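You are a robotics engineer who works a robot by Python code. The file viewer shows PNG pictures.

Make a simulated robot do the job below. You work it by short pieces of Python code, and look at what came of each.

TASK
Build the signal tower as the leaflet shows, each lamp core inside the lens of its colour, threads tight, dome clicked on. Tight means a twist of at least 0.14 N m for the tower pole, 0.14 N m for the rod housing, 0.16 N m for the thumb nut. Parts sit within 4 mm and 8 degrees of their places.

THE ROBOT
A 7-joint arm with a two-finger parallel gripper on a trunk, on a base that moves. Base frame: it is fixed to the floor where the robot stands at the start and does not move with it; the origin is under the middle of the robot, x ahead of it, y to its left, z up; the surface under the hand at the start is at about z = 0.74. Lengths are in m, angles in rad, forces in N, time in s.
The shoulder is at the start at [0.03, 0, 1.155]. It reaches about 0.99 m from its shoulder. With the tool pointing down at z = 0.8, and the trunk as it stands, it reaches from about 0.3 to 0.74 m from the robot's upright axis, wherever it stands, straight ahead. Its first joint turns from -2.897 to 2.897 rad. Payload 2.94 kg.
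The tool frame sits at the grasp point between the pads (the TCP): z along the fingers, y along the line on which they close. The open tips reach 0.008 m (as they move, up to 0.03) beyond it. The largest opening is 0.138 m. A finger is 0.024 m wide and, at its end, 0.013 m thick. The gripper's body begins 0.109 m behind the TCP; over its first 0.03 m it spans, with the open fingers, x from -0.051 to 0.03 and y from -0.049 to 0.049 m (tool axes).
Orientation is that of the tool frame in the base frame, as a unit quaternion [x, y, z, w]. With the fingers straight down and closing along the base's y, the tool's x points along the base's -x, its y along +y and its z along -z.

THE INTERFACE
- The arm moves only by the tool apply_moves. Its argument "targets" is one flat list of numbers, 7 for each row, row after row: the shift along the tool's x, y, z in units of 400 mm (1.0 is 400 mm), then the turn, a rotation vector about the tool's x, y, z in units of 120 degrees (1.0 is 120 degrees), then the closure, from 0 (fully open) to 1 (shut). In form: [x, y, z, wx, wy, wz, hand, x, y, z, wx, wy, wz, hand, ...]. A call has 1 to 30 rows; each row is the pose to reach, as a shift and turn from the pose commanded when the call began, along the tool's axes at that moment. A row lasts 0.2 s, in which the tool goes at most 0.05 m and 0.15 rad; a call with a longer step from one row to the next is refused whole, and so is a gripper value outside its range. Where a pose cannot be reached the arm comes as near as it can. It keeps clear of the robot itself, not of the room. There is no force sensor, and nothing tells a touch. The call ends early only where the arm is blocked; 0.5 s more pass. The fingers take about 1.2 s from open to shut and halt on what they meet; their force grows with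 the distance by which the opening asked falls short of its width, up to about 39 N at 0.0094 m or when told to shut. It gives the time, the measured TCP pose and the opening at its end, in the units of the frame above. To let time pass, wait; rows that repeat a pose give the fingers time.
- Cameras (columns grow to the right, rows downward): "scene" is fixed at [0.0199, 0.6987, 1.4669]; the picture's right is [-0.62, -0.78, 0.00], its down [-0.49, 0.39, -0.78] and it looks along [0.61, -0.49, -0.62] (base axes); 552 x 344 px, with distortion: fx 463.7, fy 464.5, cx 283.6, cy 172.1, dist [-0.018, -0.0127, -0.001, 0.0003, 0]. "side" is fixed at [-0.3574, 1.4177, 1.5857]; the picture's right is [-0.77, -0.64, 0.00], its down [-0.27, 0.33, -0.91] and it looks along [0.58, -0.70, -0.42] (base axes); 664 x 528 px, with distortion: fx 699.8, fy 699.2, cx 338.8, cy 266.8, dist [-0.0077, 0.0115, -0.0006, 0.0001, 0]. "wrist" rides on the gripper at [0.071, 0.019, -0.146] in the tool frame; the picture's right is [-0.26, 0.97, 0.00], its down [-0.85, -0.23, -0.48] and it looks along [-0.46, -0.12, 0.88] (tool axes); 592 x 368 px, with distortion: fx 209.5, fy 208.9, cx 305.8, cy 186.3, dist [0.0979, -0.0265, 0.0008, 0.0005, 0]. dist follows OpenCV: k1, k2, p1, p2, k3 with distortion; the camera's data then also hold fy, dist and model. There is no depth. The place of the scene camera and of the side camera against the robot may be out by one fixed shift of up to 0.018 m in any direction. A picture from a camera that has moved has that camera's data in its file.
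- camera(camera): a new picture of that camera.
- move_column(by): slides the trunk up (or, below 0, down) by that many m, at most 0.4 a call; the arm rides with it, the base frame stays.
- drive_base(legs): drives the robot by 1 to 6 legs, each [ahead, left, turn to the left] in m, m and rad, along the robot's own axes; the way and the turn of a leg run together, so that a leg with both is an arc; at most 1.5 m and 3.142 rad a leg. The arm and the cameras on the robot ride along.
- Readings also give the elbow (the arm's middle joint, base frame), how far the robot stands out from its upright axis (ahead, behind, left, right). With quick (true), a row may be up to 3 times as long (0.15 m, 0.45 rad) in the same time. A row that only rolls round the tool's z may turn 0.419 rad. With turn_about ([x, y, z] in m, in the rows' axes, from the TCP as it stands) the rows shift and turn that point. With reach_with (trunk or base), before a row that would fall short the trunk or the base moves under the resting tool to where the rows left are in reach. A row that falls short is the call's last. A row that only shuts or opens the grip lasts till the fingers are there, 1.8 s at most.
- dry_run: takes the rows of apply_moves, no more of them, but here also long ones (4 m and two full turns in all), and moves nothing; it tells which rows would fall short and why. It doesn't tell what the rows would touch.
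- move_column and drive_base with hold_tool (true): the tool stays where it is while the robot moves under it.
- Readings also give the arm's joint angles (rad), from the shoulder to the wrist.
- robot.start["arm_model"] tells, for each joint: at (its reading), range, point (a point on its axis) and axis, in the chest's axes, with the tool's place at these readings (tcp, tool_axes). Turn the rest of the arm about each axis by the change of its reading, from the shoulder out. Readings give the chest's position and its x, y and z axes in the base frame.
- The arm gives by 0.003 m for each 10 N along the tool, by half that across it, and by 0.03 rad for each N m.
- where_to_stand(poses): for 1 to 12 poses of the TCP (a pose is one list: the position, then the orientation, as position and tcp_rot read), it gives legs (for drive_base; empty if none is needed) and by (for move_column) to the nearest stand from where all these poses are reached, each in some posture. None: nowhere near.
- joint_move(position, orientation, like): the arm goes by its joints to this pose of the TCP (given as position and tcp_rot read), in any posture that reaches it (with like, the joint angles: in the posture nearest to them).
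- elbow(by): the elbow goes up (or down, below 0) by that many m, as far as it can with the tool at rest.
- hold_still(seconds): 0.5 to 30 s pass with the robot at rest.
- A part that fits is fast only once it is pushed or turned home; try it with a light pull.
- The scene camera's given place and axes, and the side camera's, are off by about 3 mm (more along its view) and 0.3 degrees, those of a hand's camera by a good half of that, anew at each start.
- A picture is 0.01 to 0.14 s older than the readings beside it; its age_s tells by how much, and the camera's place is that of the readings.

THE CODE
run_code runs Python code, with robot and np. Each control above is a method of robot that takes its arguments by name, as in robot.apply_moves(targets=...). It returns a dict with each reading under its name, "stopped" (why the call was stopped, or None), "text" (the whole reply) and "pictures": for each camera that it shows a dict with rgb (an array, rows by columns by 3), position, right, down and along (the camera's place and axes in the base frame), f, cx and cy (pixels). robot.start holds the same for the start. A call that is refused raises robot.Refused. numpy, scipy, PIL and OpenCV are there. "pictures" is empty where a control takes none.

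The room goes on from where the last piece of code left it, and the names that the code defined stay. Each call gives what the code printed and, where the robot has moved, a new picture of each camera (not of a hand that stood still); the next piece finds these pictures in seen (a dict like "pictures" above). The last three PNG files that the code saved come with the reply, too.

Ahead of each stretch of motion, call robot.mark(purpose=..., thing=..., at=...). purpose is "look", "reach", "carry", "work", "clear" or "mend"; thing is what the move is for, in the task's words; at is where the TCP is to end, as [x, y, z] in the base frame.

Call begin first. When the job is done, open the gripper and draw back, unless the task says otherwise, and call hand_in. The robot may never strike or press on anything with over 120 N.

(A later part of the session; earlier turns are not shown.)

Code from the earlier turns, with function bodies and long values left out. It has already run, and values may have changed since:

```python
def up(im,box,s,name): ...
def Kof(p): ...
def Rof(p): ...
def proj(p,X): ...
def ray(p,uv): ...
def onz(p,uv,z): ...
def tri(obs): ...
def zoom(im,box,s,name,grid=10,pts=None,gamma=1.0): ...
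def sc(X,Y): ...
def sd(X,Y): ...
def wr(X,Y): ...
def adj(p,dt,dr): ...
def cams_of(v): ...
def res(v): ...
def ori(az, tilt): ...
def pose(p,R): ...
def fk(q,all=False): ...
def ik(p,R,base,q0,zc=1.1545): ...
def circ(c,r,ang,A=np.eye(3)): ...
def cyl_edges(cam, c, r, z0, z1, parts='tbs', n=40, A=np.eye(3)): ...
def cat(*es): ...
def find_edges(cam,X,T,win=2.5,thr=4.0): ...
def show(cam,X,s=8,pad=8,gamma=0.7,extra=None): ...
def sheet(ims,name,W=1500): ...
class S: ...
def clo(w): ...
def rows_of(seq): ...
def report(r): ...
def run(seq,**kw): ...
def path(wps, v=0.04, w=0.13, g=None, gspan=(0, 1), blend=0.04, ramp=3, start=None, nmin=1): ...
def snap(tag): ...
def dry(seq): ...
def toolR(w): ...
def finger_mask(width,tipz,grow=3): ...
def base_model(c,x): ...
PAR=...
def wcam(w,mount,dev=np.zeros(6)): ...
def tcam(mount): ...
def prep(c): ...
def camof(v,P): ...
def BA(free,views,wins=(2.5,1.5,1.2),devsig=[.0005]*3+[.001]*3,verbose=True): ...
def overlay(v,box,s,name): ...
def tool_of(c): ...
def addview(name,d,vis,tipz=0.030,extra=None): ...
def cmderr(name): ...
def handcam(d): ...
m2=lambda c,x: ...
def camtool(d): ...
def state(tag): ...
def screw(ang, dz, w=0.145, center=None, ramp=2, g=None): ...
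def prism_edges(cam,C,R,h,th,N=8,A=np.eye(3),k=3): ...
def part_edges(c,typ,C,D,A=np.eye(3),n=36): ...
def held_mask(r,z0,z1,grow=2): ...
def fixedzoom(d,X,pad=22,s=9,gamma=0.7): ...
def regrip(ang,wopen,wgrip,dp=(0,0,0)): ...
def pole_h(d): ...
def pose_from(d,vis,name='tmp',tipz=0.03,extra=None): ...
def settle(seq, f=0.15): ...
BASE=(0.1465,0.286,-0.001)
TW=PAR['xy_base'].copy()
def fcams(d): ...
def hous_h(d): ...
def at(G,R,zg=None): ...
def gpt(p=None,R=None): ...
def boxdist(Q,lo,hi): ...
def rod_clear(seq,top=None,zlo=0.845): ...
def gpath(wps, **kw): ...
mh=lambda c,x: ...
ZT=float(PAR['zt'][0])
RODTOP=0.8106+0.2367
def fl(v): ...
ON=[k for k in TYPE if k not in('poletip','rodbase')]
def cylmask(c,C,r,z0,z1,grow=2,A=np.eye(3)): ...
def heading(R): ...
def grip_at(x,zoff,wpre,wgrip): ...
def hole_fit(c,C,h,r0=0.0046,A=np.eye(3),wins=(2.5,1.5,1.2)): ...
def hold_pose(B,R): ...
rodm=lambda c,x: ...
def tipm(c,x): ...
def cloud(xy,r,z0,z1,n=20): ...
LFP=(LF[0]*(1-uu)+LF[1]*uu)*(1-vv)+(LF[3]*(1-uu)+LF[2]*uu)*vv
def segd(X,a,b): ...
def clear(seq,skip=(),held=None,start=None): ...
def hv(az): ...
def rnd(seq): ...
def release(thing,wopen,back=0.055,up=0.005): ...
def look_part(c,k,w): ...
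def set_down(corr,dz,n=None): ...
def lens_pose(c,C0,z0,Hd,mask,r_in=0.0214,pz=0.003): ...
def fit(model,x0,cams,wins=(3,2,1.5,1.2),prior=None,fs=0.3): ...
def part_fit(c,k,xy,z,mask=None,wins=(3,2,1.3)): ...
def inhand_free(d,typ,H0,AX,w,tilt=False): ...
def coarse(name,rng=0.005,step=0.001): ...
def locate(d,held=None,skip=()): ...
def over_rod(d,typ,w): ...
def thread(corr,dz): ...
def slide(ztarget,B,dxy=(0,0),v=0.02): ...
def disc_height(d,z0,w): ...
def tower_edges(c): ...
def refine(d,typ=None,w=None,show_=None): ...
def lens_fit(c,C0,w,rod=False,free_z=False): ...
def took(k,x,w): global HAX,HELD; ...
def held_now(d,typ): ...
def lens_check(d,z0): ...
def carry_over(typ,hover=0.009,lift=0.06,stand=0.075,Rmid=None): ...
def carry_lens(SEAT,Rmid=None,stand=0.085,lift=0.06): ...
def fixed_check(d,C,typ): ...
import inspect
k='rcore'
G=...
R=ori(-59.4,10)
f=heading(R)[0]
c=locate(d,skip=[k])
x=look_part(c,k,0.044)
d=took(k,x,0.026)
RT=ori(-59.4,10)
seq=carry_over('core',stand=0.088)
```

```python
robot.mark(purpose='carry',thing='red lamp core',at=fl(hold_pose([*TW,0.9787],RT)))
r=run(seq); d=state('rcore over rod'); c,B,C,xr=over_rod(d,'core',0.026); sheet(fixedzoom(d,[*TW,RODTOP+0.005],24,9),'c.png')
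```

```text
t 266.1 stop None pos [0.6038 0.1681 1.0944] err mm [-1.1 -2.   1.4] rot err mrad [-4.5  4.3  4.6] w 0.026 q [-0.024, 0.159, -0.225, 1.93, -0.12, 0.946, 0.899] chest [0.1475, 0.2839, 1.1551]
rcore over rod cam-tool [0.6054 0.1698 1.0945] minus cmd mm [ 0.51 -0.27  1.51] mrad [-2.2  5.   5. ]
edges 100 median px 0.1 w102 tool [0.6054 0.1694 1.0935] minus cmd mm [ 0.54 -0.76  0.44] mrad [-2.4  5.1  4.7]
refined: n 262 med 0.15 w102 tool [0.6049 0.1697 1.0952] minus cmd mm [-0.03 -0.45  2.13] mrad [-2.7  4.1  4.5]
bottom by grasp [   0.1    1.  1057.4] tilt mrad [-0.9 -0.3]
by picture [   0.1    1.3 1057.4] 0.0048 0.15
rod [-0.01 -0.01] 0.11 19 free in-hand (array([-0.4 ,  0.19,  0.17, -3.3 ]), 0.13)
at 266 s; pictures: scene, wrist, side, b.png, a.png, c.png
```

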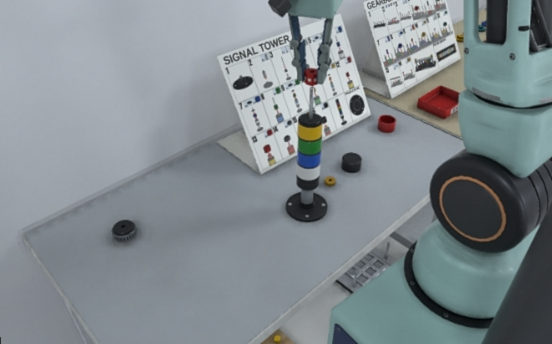

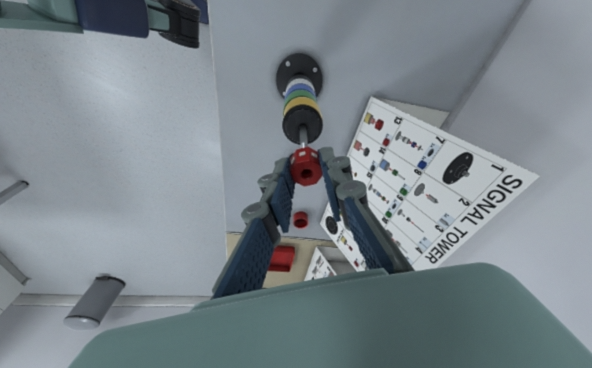

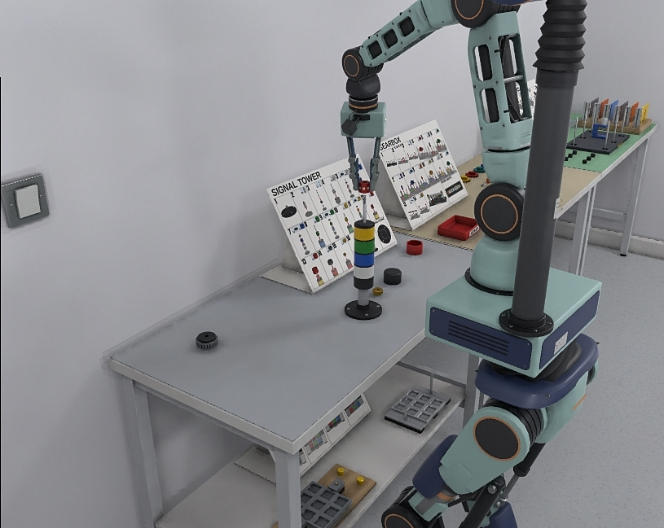

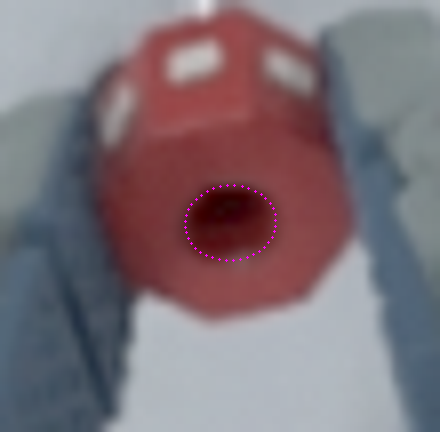

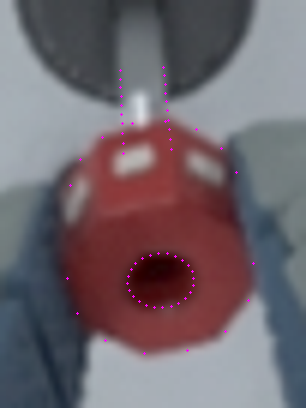

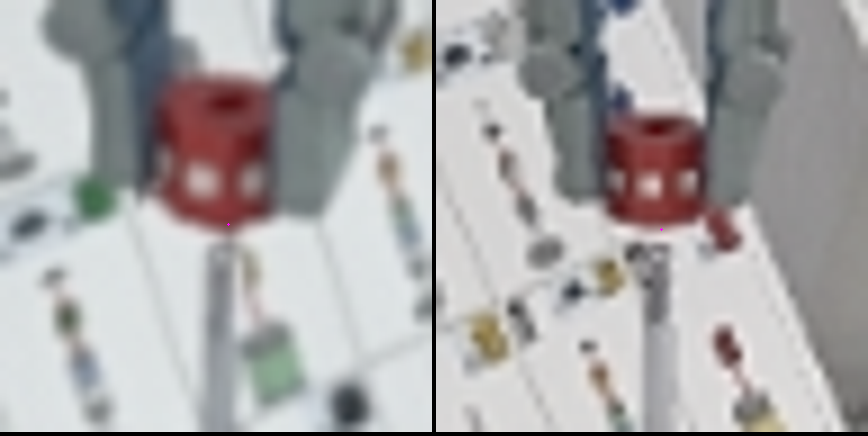

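```python
r=thread([-0.0001,-0.0010],-0.016); d=state('rcore on rod'); c,B,C=held_now(d,'core'); sheet(fixedzoom(d,[*TW,RODTOP],24,9),'c.png')
```

```text
t 267.4 stop None pos [0.6041 0.1652 1.0782] err mm [-0.7 -3.9  1.2] rot err mrad [-4.5  4.3  4.6] w 0.026 q [-0.019, 0.178, -0.227, 1.958, -0.119, 0.897, 0.897] chest [0.1476, 0.2839, 1.1551]
rcore on rod cam-tool [0.6048 0.1682 1.0771] minus cmd mm [ 0.07 -0.89  0.02] mrad [-2.8  3.2  4.1]
edges 100 median px 0.1 w103 tool [0.6042 0.168  1.0762] minus cmd mm [-0.55 -1.07 -0.83] mrad [-2.8  3.7  3.9]
refined: n 247 med 0.15 w103 tool [0.6039 0.1679 1.0781] minus cmd mm [-0.9  -1.19  1.03] mrad [-1.9  3.1  3.9]
bottom by grasp [  -0.8   -0.8 1040.3] tilt mrad [-1.9 -1. ]
by picture [  -0.8   -0.5 1040.3] 0.0049 0.16
at 267 s; pictures: scene, wrist, side, b.png, c.png
```

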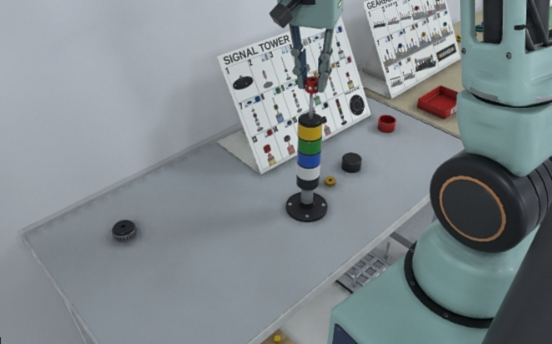

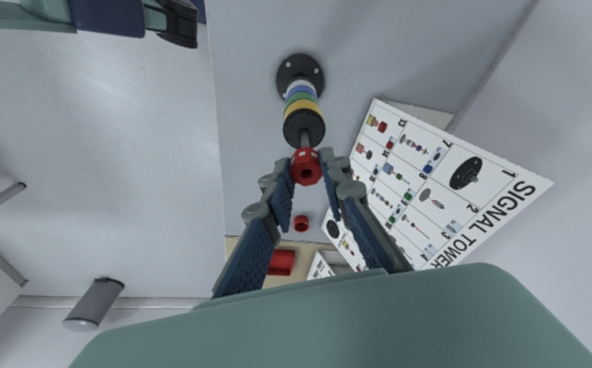

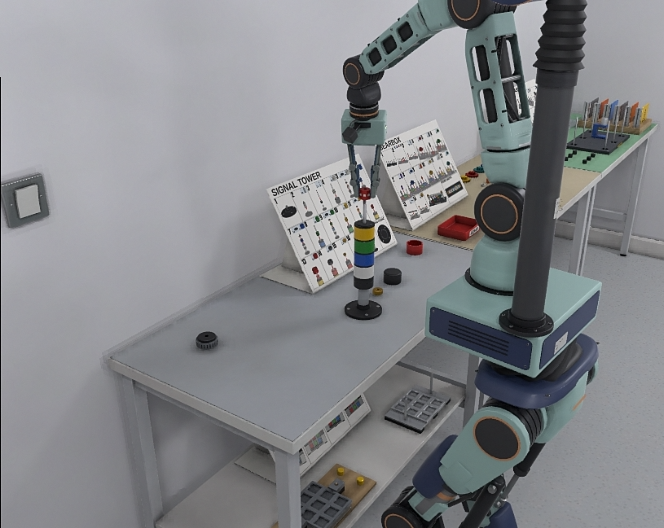

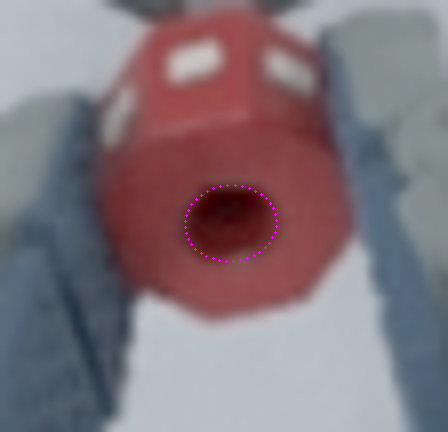

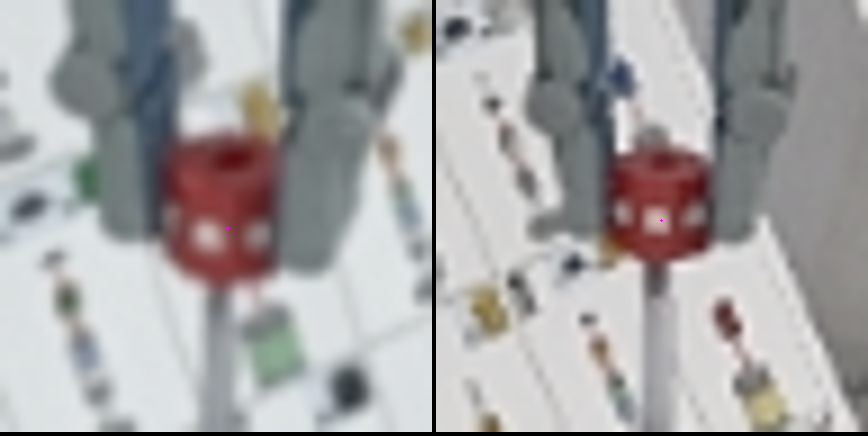

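```python
Bq=B.copy(); Bq[2]=1.0398
r=slide(0.9787+0.0002,Bq,dxy=(0.0004,0.0004)); d=state('rcore down'); c,B,C=held_now(d,'core'); sheet(fixedzoom(d,[*TW,0.985],24,12),'c.png')
print(LFP.min(0),LFP.max(0),BASE); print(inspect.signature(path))
low=LFP[LFP[:,2]<0.76]; print(low[np.argsort(np.linalg.norm(low[:,:2]-PAR['xy_rlens'],axis=1))[:3]])
```

```text
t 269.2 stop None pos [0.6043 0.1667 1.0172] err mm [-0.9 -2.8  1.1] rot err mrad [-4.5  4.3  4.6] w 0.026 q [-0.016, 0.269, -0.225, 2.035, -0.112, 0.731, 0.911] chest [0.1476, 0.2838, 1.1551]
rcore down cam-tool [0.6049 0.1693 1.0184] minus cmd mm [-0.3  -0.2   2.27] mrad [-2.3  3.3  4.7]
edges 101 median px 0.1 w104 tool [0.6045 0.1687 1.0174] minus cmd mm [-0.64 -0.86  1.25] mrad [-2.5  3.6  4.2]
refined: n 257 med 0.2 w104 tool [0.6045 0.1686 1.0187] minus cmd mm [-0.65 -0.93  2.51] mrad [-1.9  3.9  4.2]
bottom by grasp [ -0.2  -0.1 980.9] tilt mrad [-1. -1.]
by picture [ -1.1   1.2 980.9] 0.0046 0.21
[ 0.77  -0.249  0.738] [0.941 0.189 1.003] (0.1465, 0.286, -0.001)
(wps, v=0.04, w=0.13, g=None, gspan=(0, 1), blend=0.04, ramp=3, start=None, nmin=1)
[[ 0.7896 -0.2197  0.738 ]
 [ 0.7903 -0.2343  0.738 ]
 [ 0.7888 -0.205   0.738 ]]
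at 269 s; pictures: scene, wrist, side, b.png, c.png
```

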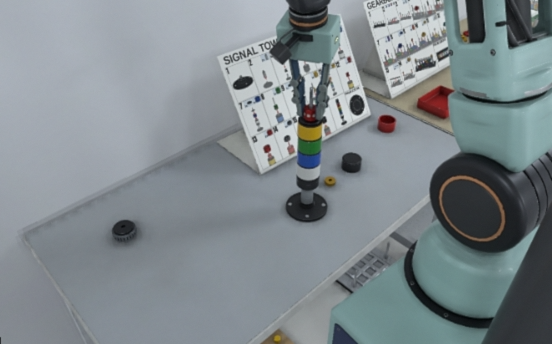

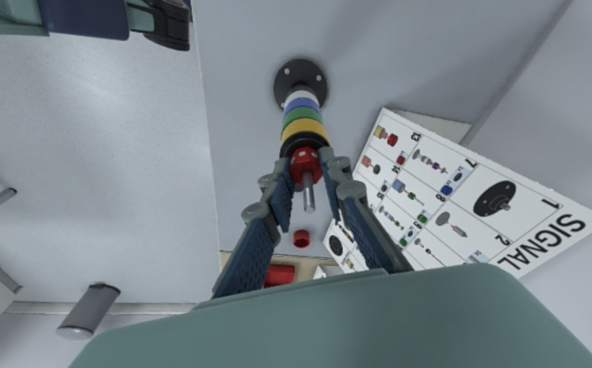

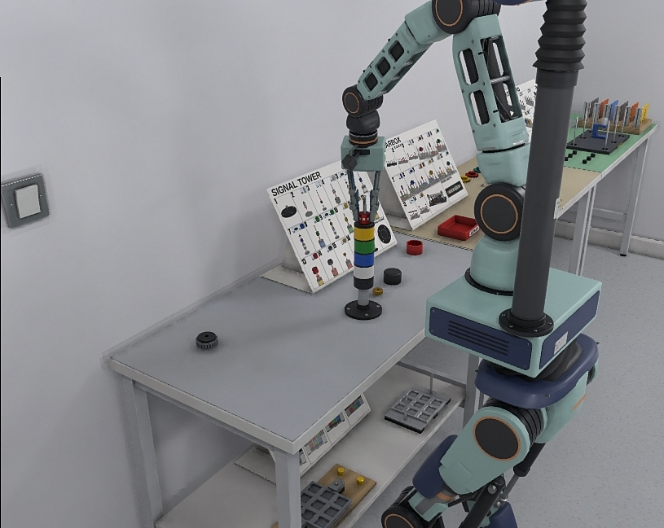

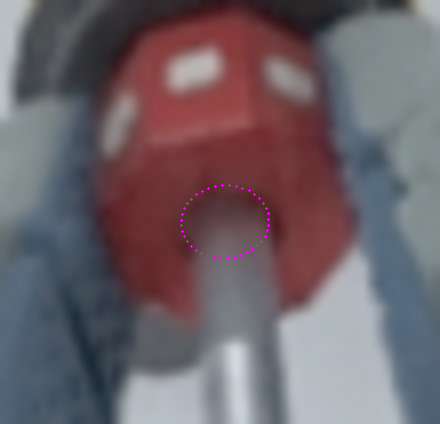

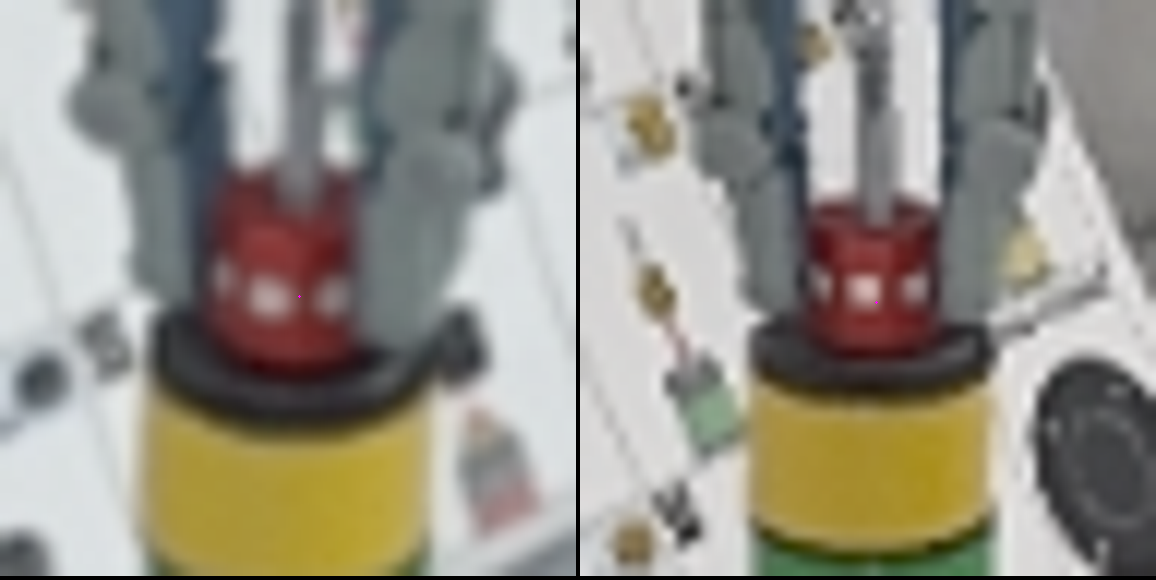

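```python
S.core=1; k='rlens'
st=(S.p,S.R,clo(0.06)); f=heading(S.R)[0]; g0=gpt(S.p,S.R)
cand={}
for tl in (15,20,25,30):
    R=ori(-48,tl); G=np.r_[PAR['xy_'+k]+[0.001,0.0012],ZT+0.0262]; f2=heading(R)[0]
    seq=settle(gpath([(g0+0.06*f+[0,0,0.02],S.R),(np.array([0.675,-0.06,0.97]),R),(G+[0,0,0.07]-0.012*f2,R),(G,R)],start=st,v=0.044,g=clo(0.07),gspan=(0.2,0.6),blend=0.035),0.1)
    cand[tl]=seq; print(tl); clear(seq[2:],skip=[k],start=seq[1]); dry([st]+seq)
for s in cand[20]: print(np.round(s[0],3))
```

```text
15
rows 13 clear mm: [('tower', 'fing', np.float64(25.2), 0.0), ('leaflet', 'fing', np.float64(26.8), 13.0), ('rod', 'fing', np.float64(30.9), 0.0)]
every row is in reach
20
rows 13 clear mm: [('tower', 'fing', np.float64(25.2), 0.0), ('leaflet', 'fing', np.float64(27.0), 13.0), ('rod', 'fing', np.float64(30.9), 0.0)]
every row is in reach
25
rows 13 clear mm: [('tower', 'fing', np.float64(25.2), 0.0), ('leaflet', 'fing', np.float64(27.4), 13.0), ('rod', 'fing', np.float64(30.9), 0.0)]
every row is in reach
30
rows 13 clear mm: [('tower', 'fing', np.float64(25.2), 0.0), ('leaflet', 'fing', np.float64(28.0), 13.0), ('rod', 'fing', np.float64(30.9), 0.0)]
every row is in reach
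[0.612 0.158 1.021]
[0.626 0.133 1.029]
[0.641 0.093 1.028]
[0.649 0.052 1.016]
[0.658 0.011 1.004]
[ 0.666 -0.03   0.992]
[ 0.674 -0.068  0.973]
[ 0.681 -0.102  0.945]
[ 0.688 -0.135  0.917]
[ 0.695 -0.168  0.889]
[ 0.703 -0.2    0.86 ]
[ 0.709 -0.218  0.821]
[ 0.712 -0.222  0.792]
[ 0.714 -0.224  0.779]
[ 0.714 -0.224  0.778]
at 269 s; pictures: scene, wrist, side
```

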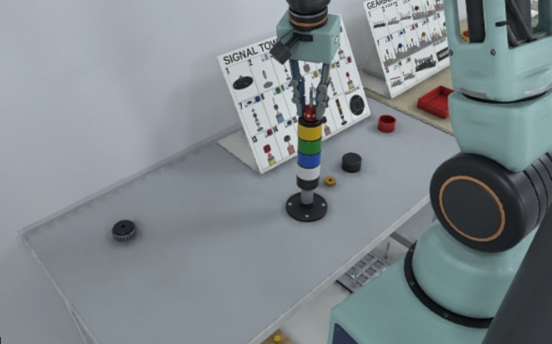

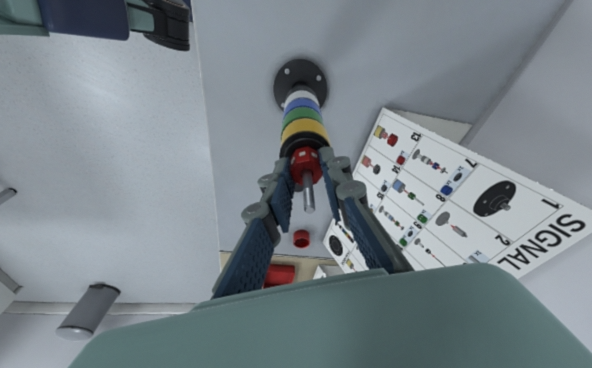

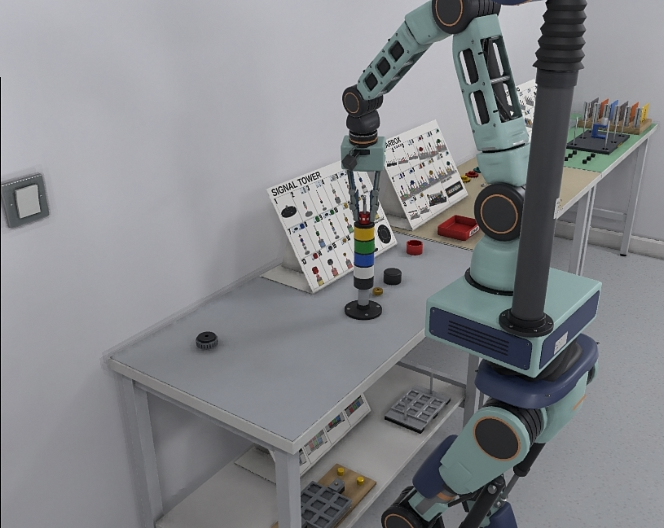

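```python
seq=cand[20]
robot.mark(purpose='clear',thing='red lamp core',at=fl(st[0])); r=run([st])
robot.mark(purpose='reach',thing='red lens',at=fl(seq[-1][0])); r=run(seq)
d=state(k+' straddled'); S.pt,S.Rt=camtool(d); c=wcam(d['wrist'],PAR['mount']); x=look_part(c,k,0.07)
sheet(fixedzoom(d,[*TW,0.985],24,12),'c.png')
```

```text
t 270.0 stop None pos [0.6031 0.1668 1.0166] err mm [-2.1 -2.7  0.5] rot err mrad [-4.5  4.3  4.6] w 0.0602 q [-0.016, 0.271, -0.223, 2.037, -0.112, 0.728, 0.909] chest [0.1475, 0.2839, 1.1551]
t 273.4 stop None pos [ 0.7136 -0.2265  0.7776] err mm [-0.2 -2.2 -0.3] rot err mrad [ 2.3  0.1 -4.8] w 0.0697 q [0.71, 1.274, -0.075, 0.977, 0.061, 0.546, 0.072] chest [0.1475, 0.2839, 1.1551]
rlens straddled cam-tool [ 0.7138 -0.2245  0.7791] minus cmd mm [ 0.01 -0.2   1.25] mrad [-1.1  1.5 -3.1]
vs map mm [0.5 0.2] 0.26
part - G (fwd,left,up) mm [  0.2  -0.9 -27.4]
at 273 s; pictures: scene, wrist, side, b.png, c.png
```

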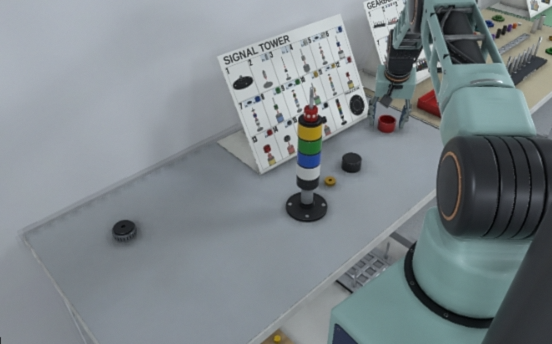

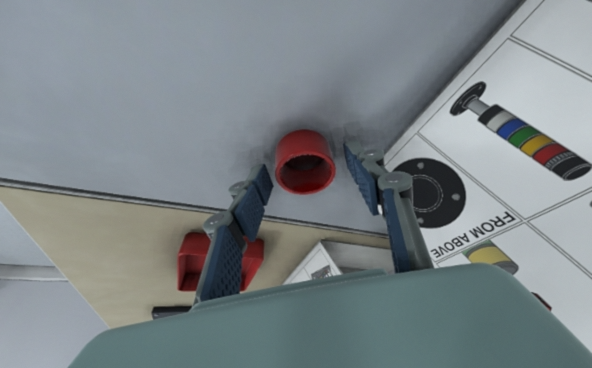

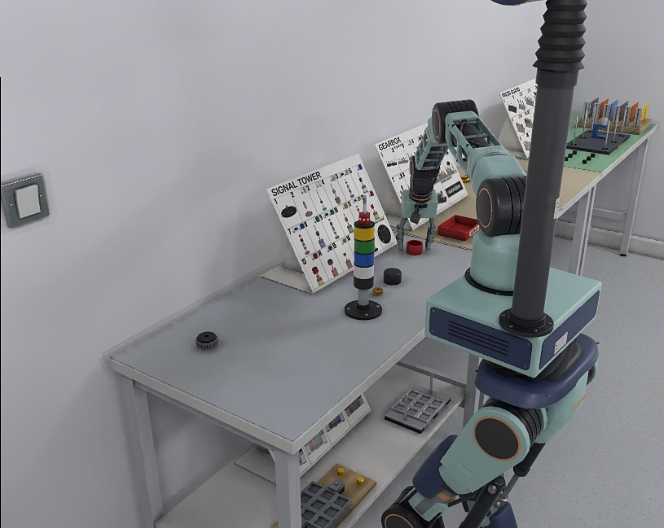

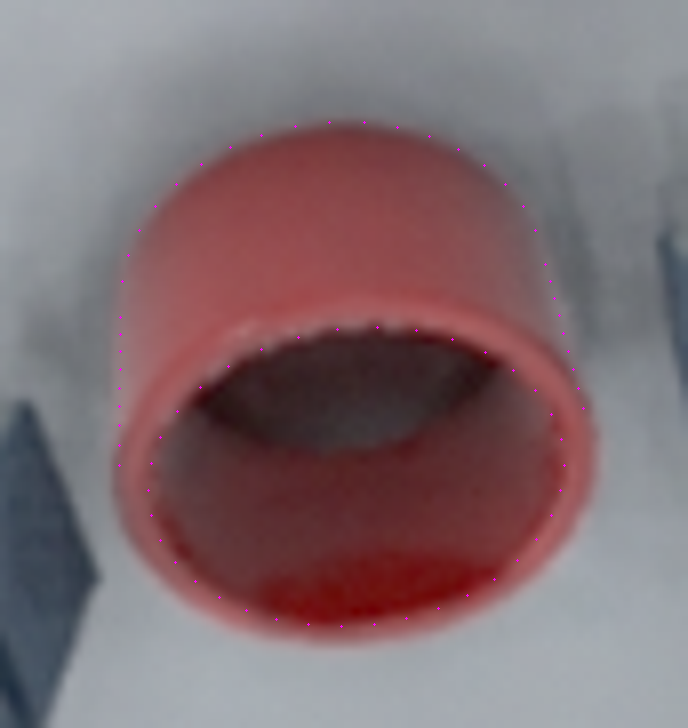

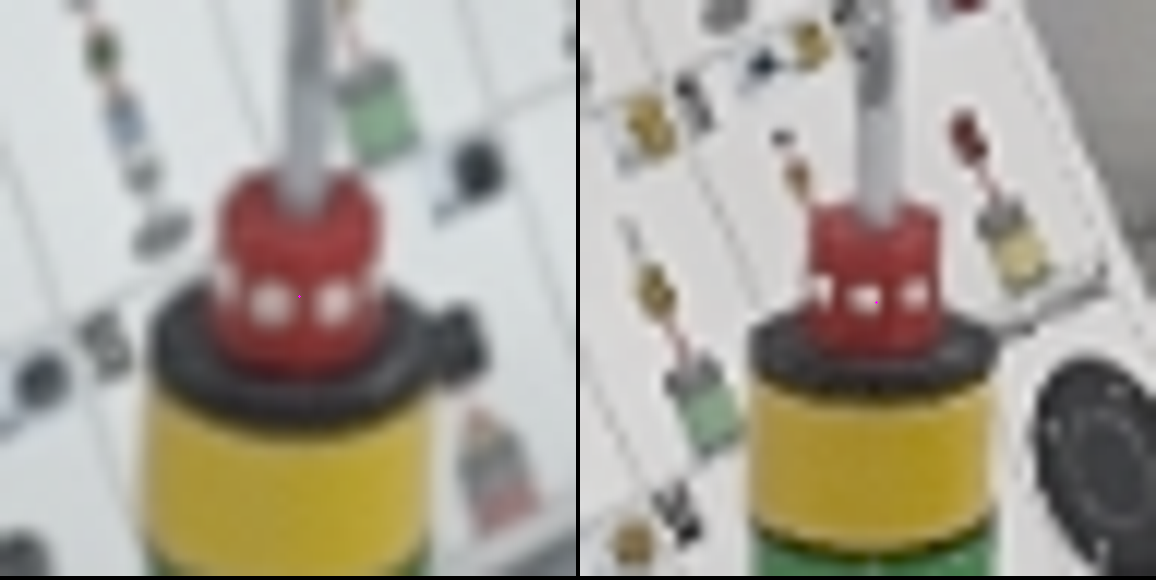

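```python
r=run([(S.p,S.R,clo(0.0455))]); d=state(k+' gripped'); c=wcam(d['wrist'],PAR['mount']); S.pt,S.Rt=camtool(d)
C,mad,im=lens_fit(c,np.r_[x[:2],ZT],0.05); im.save('b.png'); print('part - G',np.round(heading(S.Rt)@(C-gpt(S.pt,S.Rt))*1e3,1),mad)
HELD=S.Rt.inv().apply(C-S.pt); HAX=S.Rt.inv().apply([0,0,1]); ON.remove(k); print(inhand_free(d,'lens',HELD,HAX,0.05,True))
zoom(d['wrist']['rgb'],(440,70,592,200),8,'a.png',0,None,0.7)
RT=ori(-48,20); off=np.array([0.0005,0.0015,-0.0005]); seq=carry_lens(0.9763,stand=0.09); dry(seq)
for s in seq: print(np.round(s[0],3))
```

```text
t 274.2 stop None pos [ 0.7138 -0.2264  0.7777] err mm [ 0.  -2.1 -0.2] rot err mrad [ 0.7 -1.   1.5] w 0.0499 q [0.714, 1.272, -0.072, 0.977, 0.059, 0.546, 0.065] chest [0.1475, 0.2839, 1.1551]
rlens gripped cam-tool [ 0.7142 -0.2246  0.7798] minus cmd mm [ 0.39 -0.3   1.92] mrad [-0.7  1.2  2.4]
part - G [  0.8   0.  -28.1] 0.15439180372170686
(array([ 0.44, -0.22, -0.9 ,  4.37]), 0.09)
rows 15 clear mm: [('rod', 'held', np.float64(15.5), 15.0), ('rod', 'fing', np.float64(30.4), 14.0)]
rows 6 clear mm: [('tower', 'fing', np.float64(7.5), 4.7), ('rod', 'fing', np.float64(17.6), 2.7)]
every row is in reach
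[ 0.713 -0.222  0.792]
[ 0.712 -0.217  0.82 ]
[ 0.706 -0.196  0.857]
[ 0.697 -0.165  0.885]
[ 0.688 -0.134  0.914]
[ 0.68  -0.102  0.942]
[ 0.671 -0.071  0.971]
[ 0.662 -0.04   0.999]
[ 0.654 -0.009  1.028]
[0.645 0.022 1.056]
[0.636 0.053 1.085]
[0.626 0.088 1.107]
[0.615 0.129 1.109]
[0.607 0.157 1.106]
[0.603 0.171 1.105]
[0.603 0.171 1.096]
[0.603 0.171 1.078]
[0.603 0.171 1.052]
[0.603 0.171 1.034]
[0.603 0.171 1.026]
[0.603 0.171 1.025]
at 274 s; pictures: scene, wrist, side, b.png, a.png
```

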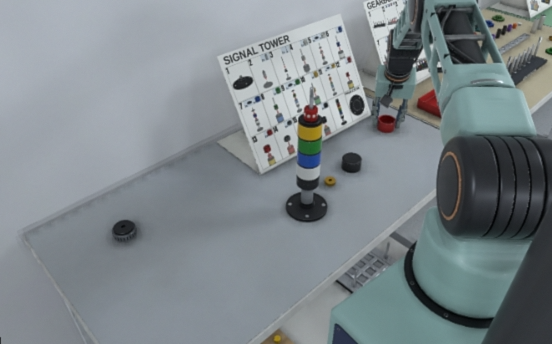

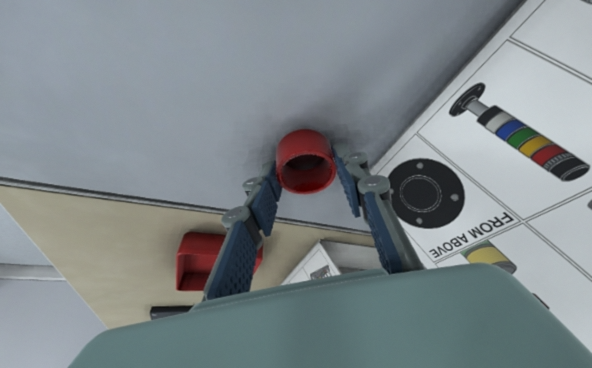

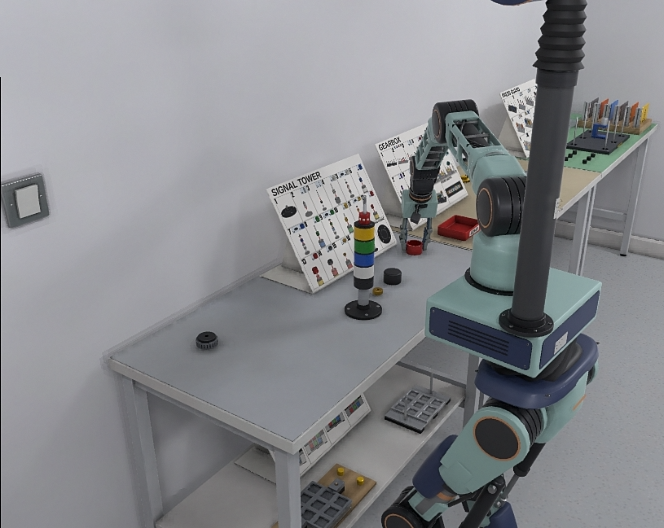

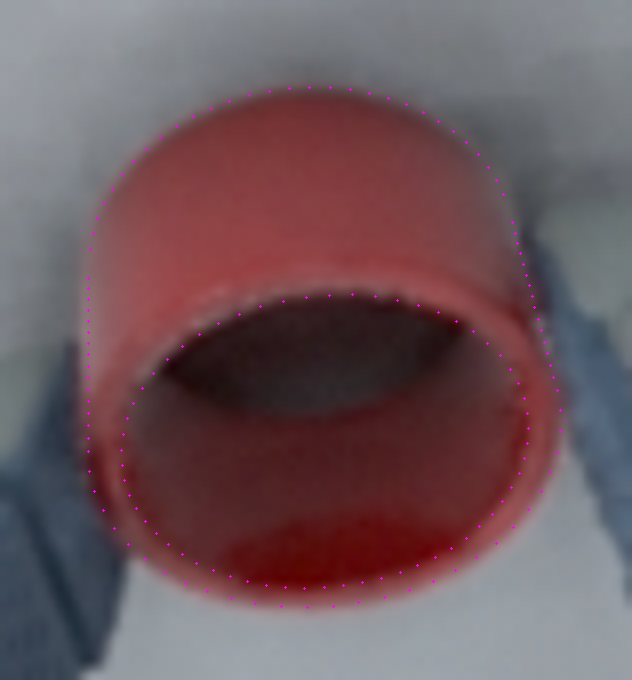

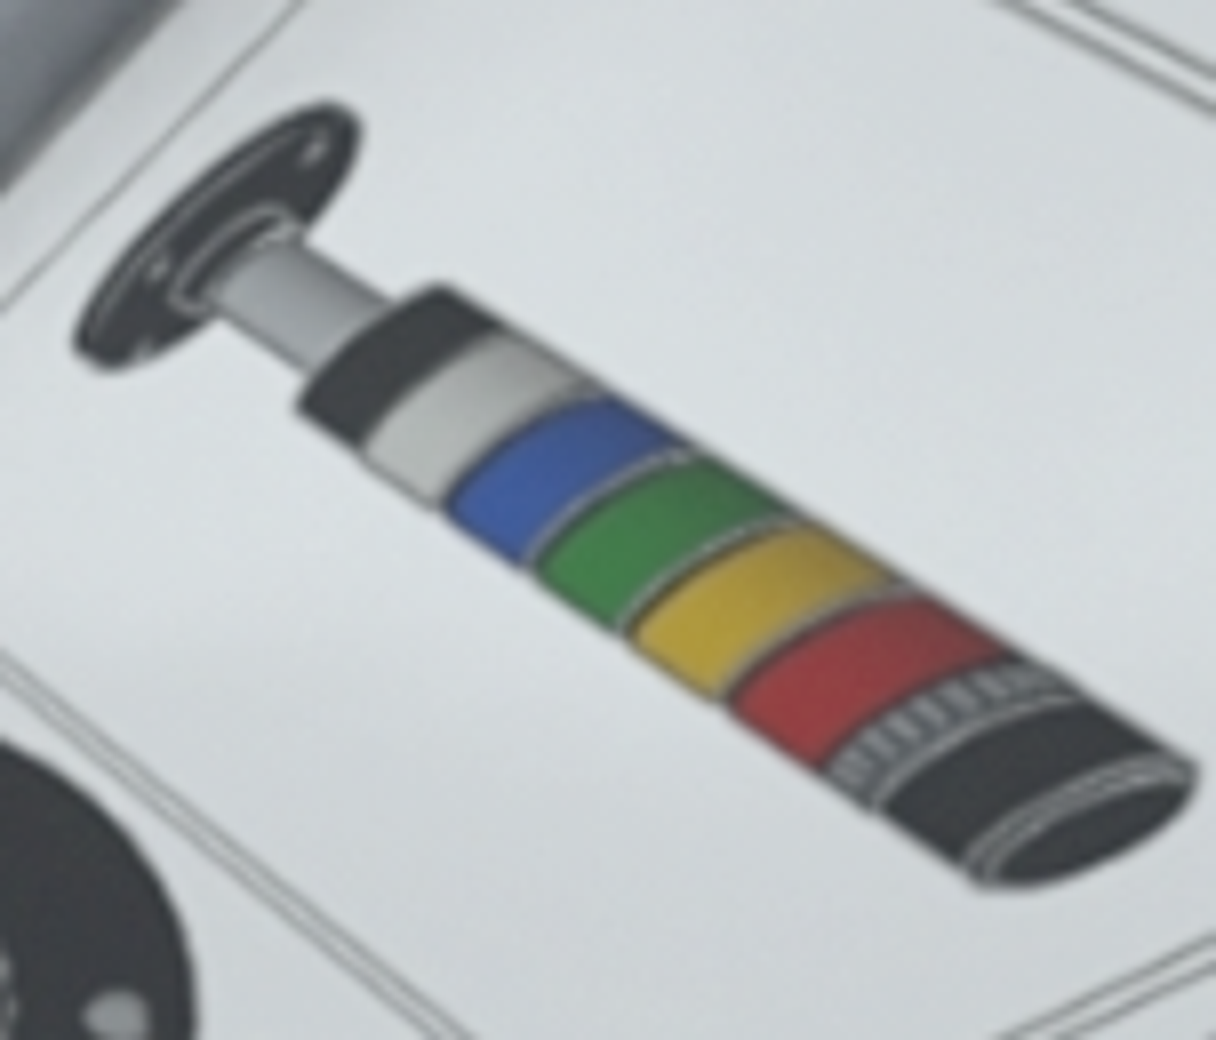

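```python
robot.mark(purpose='carry',thing='red lens',at=fl(hold_pose([*TW,0.9763],RT)))
r=run(seq); d=state('rlens hover'); c,B,C=held_now(d,'lens'); fixed_check(d,C,'lens'); print(inhand_free(d,'lens',HELD,HAX,0.05,True)); sheet(fixedzoom(d,[*TW,0.985],24,12),'c.png')
```

```text
t 278.8 stop None pos [0.6019 0.1677 1.0253] err mm [-1.4 -3.1  0.3] rot err mrad [1.2 1.  3.2] w 0.0499 q [-0.024, 0.168, -0.164, 2.185, -0.377, 0.553, 0.995] chest [0.1466, 0.2842, 1.1538]
rlens hover cam-tool [0.6031 0.1693 1.0265] minus cmd mm [-0.19 -1.52  1.5 ] mrad [0.7 2.  2.2]
edges 126 median px 0.07 w105 tool [0.6023 0.1698 1.026 ] minus cmd mm [-0.93 -0.98  0.95] mrad [0.7 2.6 3.8]
refined: n 257 med 0.15 w105 tool [0.6023 0.1693 1.0264] minus cmd mm [-0.93 -1.55  1.4 ] mrad [2.9 3.  3.2]
bottom by grasp [ -0.5   0.1 984.2] tilt mrad [ 1.8 -3.5]
by picture [ -0.7   0.6 984.2] 0 0.24
fixed: right,up [0.4 0.2] 0.23
fixed: right,up [-1.   0.8] 0.15
(array([-1.45,  0.04,  0.55, 16.71]), 0.17)
at 279 s; pictures: scene, wrist, side, b.png, c.png
```

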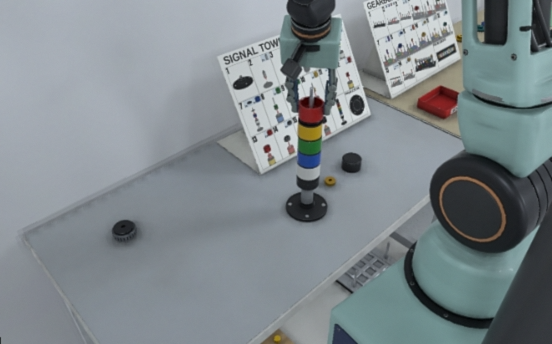

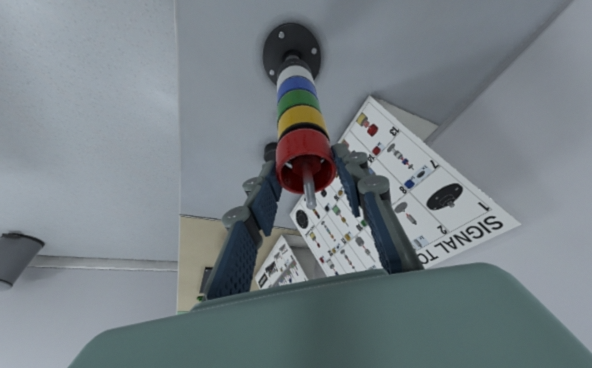

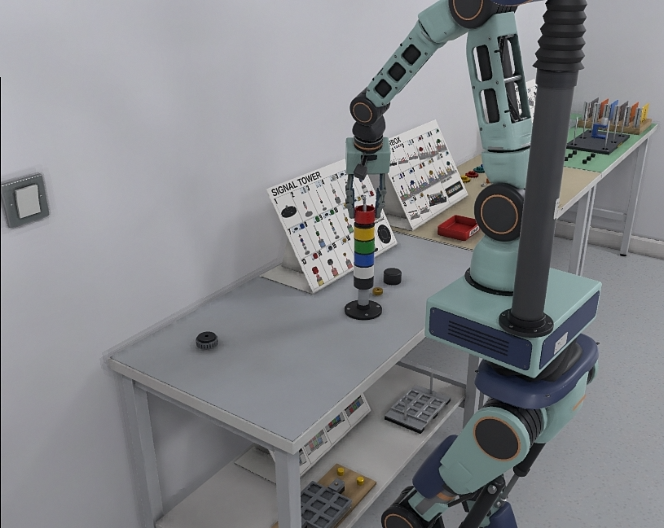

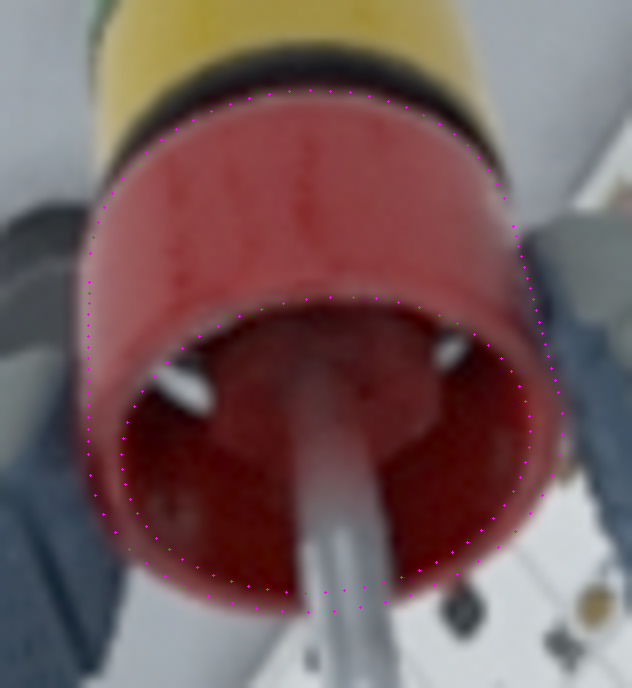

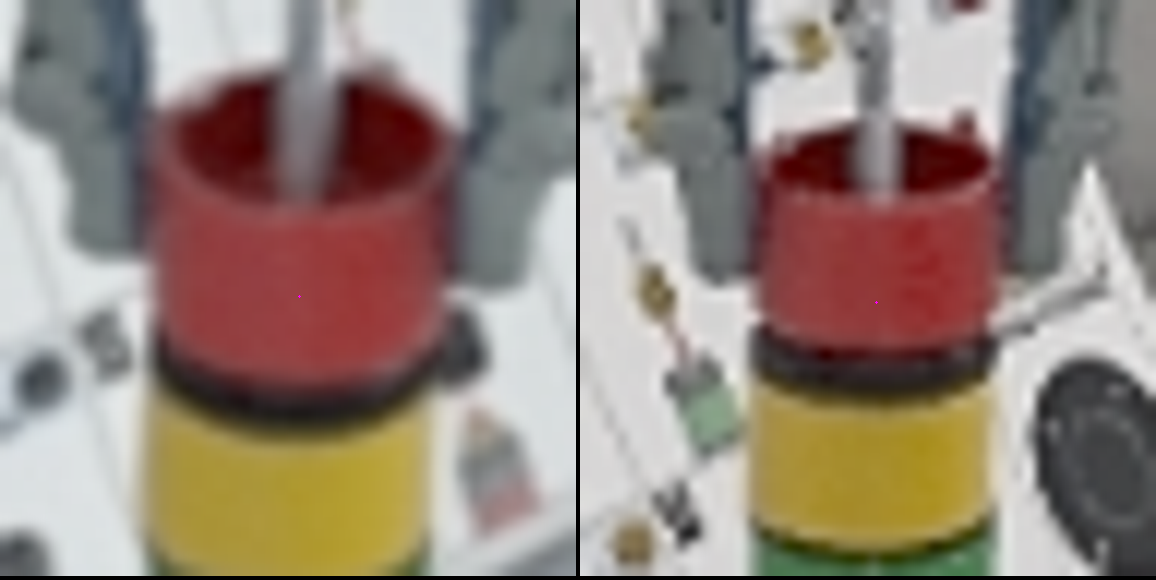

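```python
r=set_down([0.0005,-0.0004],-0.0079); d=state('rlens down'); c,B,C=held_now(d,'lens'); fixed_check(d,C,'lens'); print(inhand_free(d,'lens',HELD,HAX,0.05,True)); sheet(fixedzoom(d,[*TW,0.985],24,12),'c.png')
```

```text
t 280.5 stop None pos [0.6031 0.1684 1.0174] err mm [-0.7 -2.   0.3] rot err mrad [-1.9 -2.   1.3] w 0.0499 q [-0.03, 0.182, -0.169, 2.197, -0.393, 0.525, 1.018] chest [0.1466, 0.2841, 1.1538]
rlens down cam-tool [0.6041 0.1693 1.0191] minus cmd mm [ 0.32 -1.1   1.99] mrad [-2.7 -3.4  2.3]
edges 123 median px 0.09 w106 tool [0.6024 0.1701 1.0178] minus cmd mm [-1.39 -0.26  0.65] mrad [-2.  -2.   2.8]
refined: n 258 med 0.17 w106 tool [0.603  0.1693 1.0191] minus cmd mm [-0.8  -1.08  1.96] mrad [1.5 0.8 2.2]
bottom by grasp [  0.2   0.1 976.9] tilt mrad [-0.4 -2.2]
by picture [  0.1   0.4 976.9] 0 0.16
fixed: right,up [0.7 1. ] 0.26
fixed: right,up [-0.7  0.8] 0.12
(array([-0.28, -0.01, -0.43,  8.32]), 0.12)
at 280 s; pictures: scene, wrist, side, b.png, c.png
```

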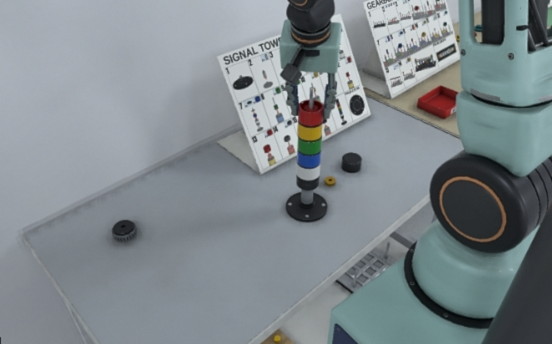

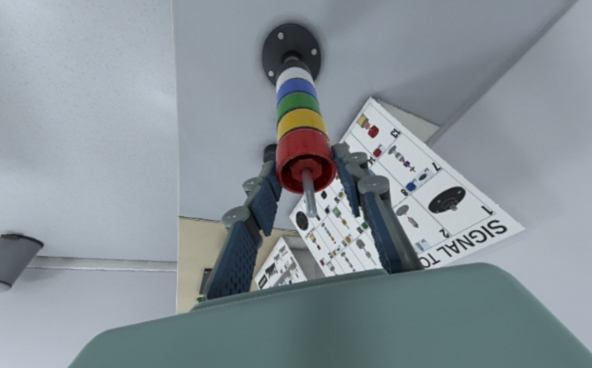

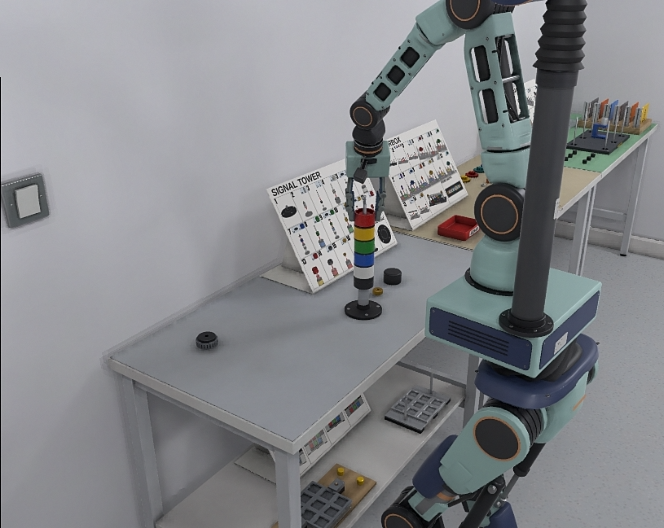

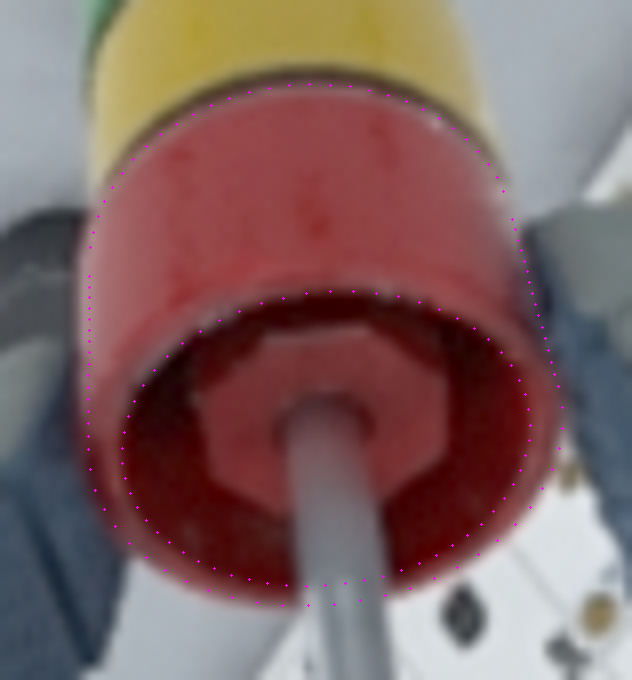

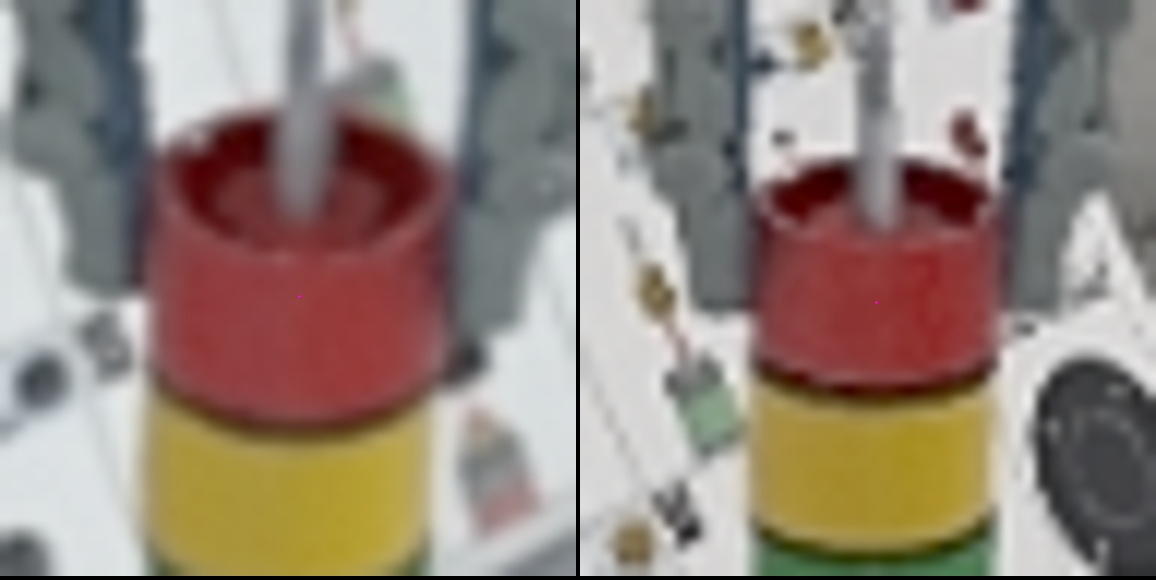

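```python
r=release('red lens',0.068,back=0.06,up=0.006); d=state('rlens released'); S.top=1.0063; S.core=0; RINGS=[0.8403,0.8706,0.8746,0.9042,0.9083,0.9383,0.9423,0.9723,0.9763]; TOPF=(0.0247,1.0063); lens_check(d,0.9763)
# earlier close views of the buzzer
ims=[]
for p in S.pics:
    cc=wcam(p['wrist'],PAR['mount']); X=np.r_[PAR['xy_buz'],ZT+0.012]; Xc=Rof(cc)@(X-cc['position'])
    if Xc[2]>0.03 and np.linalg.norm(Xc)<0.33:
        u,v=proj(cc,X)[0]
        if 20<u<580 and 20<v<300: print(p['tag'],round(np.linalg.norm(Xc),3),u,v); ims.append(zoom(cc['rgb'],(u-40,v-40,u+40,v+40),6,None,0,None,0.6))
if ims: sheet(ims[:9],'b.png',1500)
```

```text
t 282.3 stop None pos [0.5618 0.212  1.0221] err mm [-1.8 -3.  -1. ] rot err mrad [-2.  -6.2  3.7] w 0.0679 q [-0.134, 0.065, -0.145, 2.328, -0.48, 0.557, 1.21] chest [0.1464, 0.2842, 1.1538]
rlens released cam-tool [0.563  0.2148 1.0233] minus cmd mm [-0.58 -0.15  0.17] mrad [-1.  -4.2  2.9]
edges 134 median px 0.09 w107 tool [0.5612 0.2141 1.023 ] minus cmd mm [-2.46 -0.94 -0.12] mrad [-2.1 -3.1  2.6]
refined: n 327 med 0.15 w107 tool [0.5609 0.2141 1.0235] minus cmd mm [-2.74 -0.92  0.38] mrad [-1.4 -3.5  2.2]
lens dx dy dz mm, tilt mrad [  0.3  -0.1  -0.1 -10.5  -8.9] 0.27
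at disc 1 0.232 202.11595861934654 255.0309195643202
d1 gripped 0.231 224.79245789087645 240.75374072162654
at blue lens 0.135 203.98312115447138 50.29873543112126
blens gripped 0.135 203.93082825688347 50.33284077660721
at disc 2 0.135 372.66635898739986 47.37675646667856
d4 gripped 0.136 371.07175744901895 47.00443659418454
at green lens 0.257 285.6801054182114 254.12349304175922
glens gripped 0.258 285.64440877742135 253.55020032317225
at disc 3 0.232 402.4720860643467 224.4460846195626
d3 gripped 0.234 403.4247123686442 224.07594701537215
at 282 s; pictures: scene, wrist, side, a.png, b.png
```

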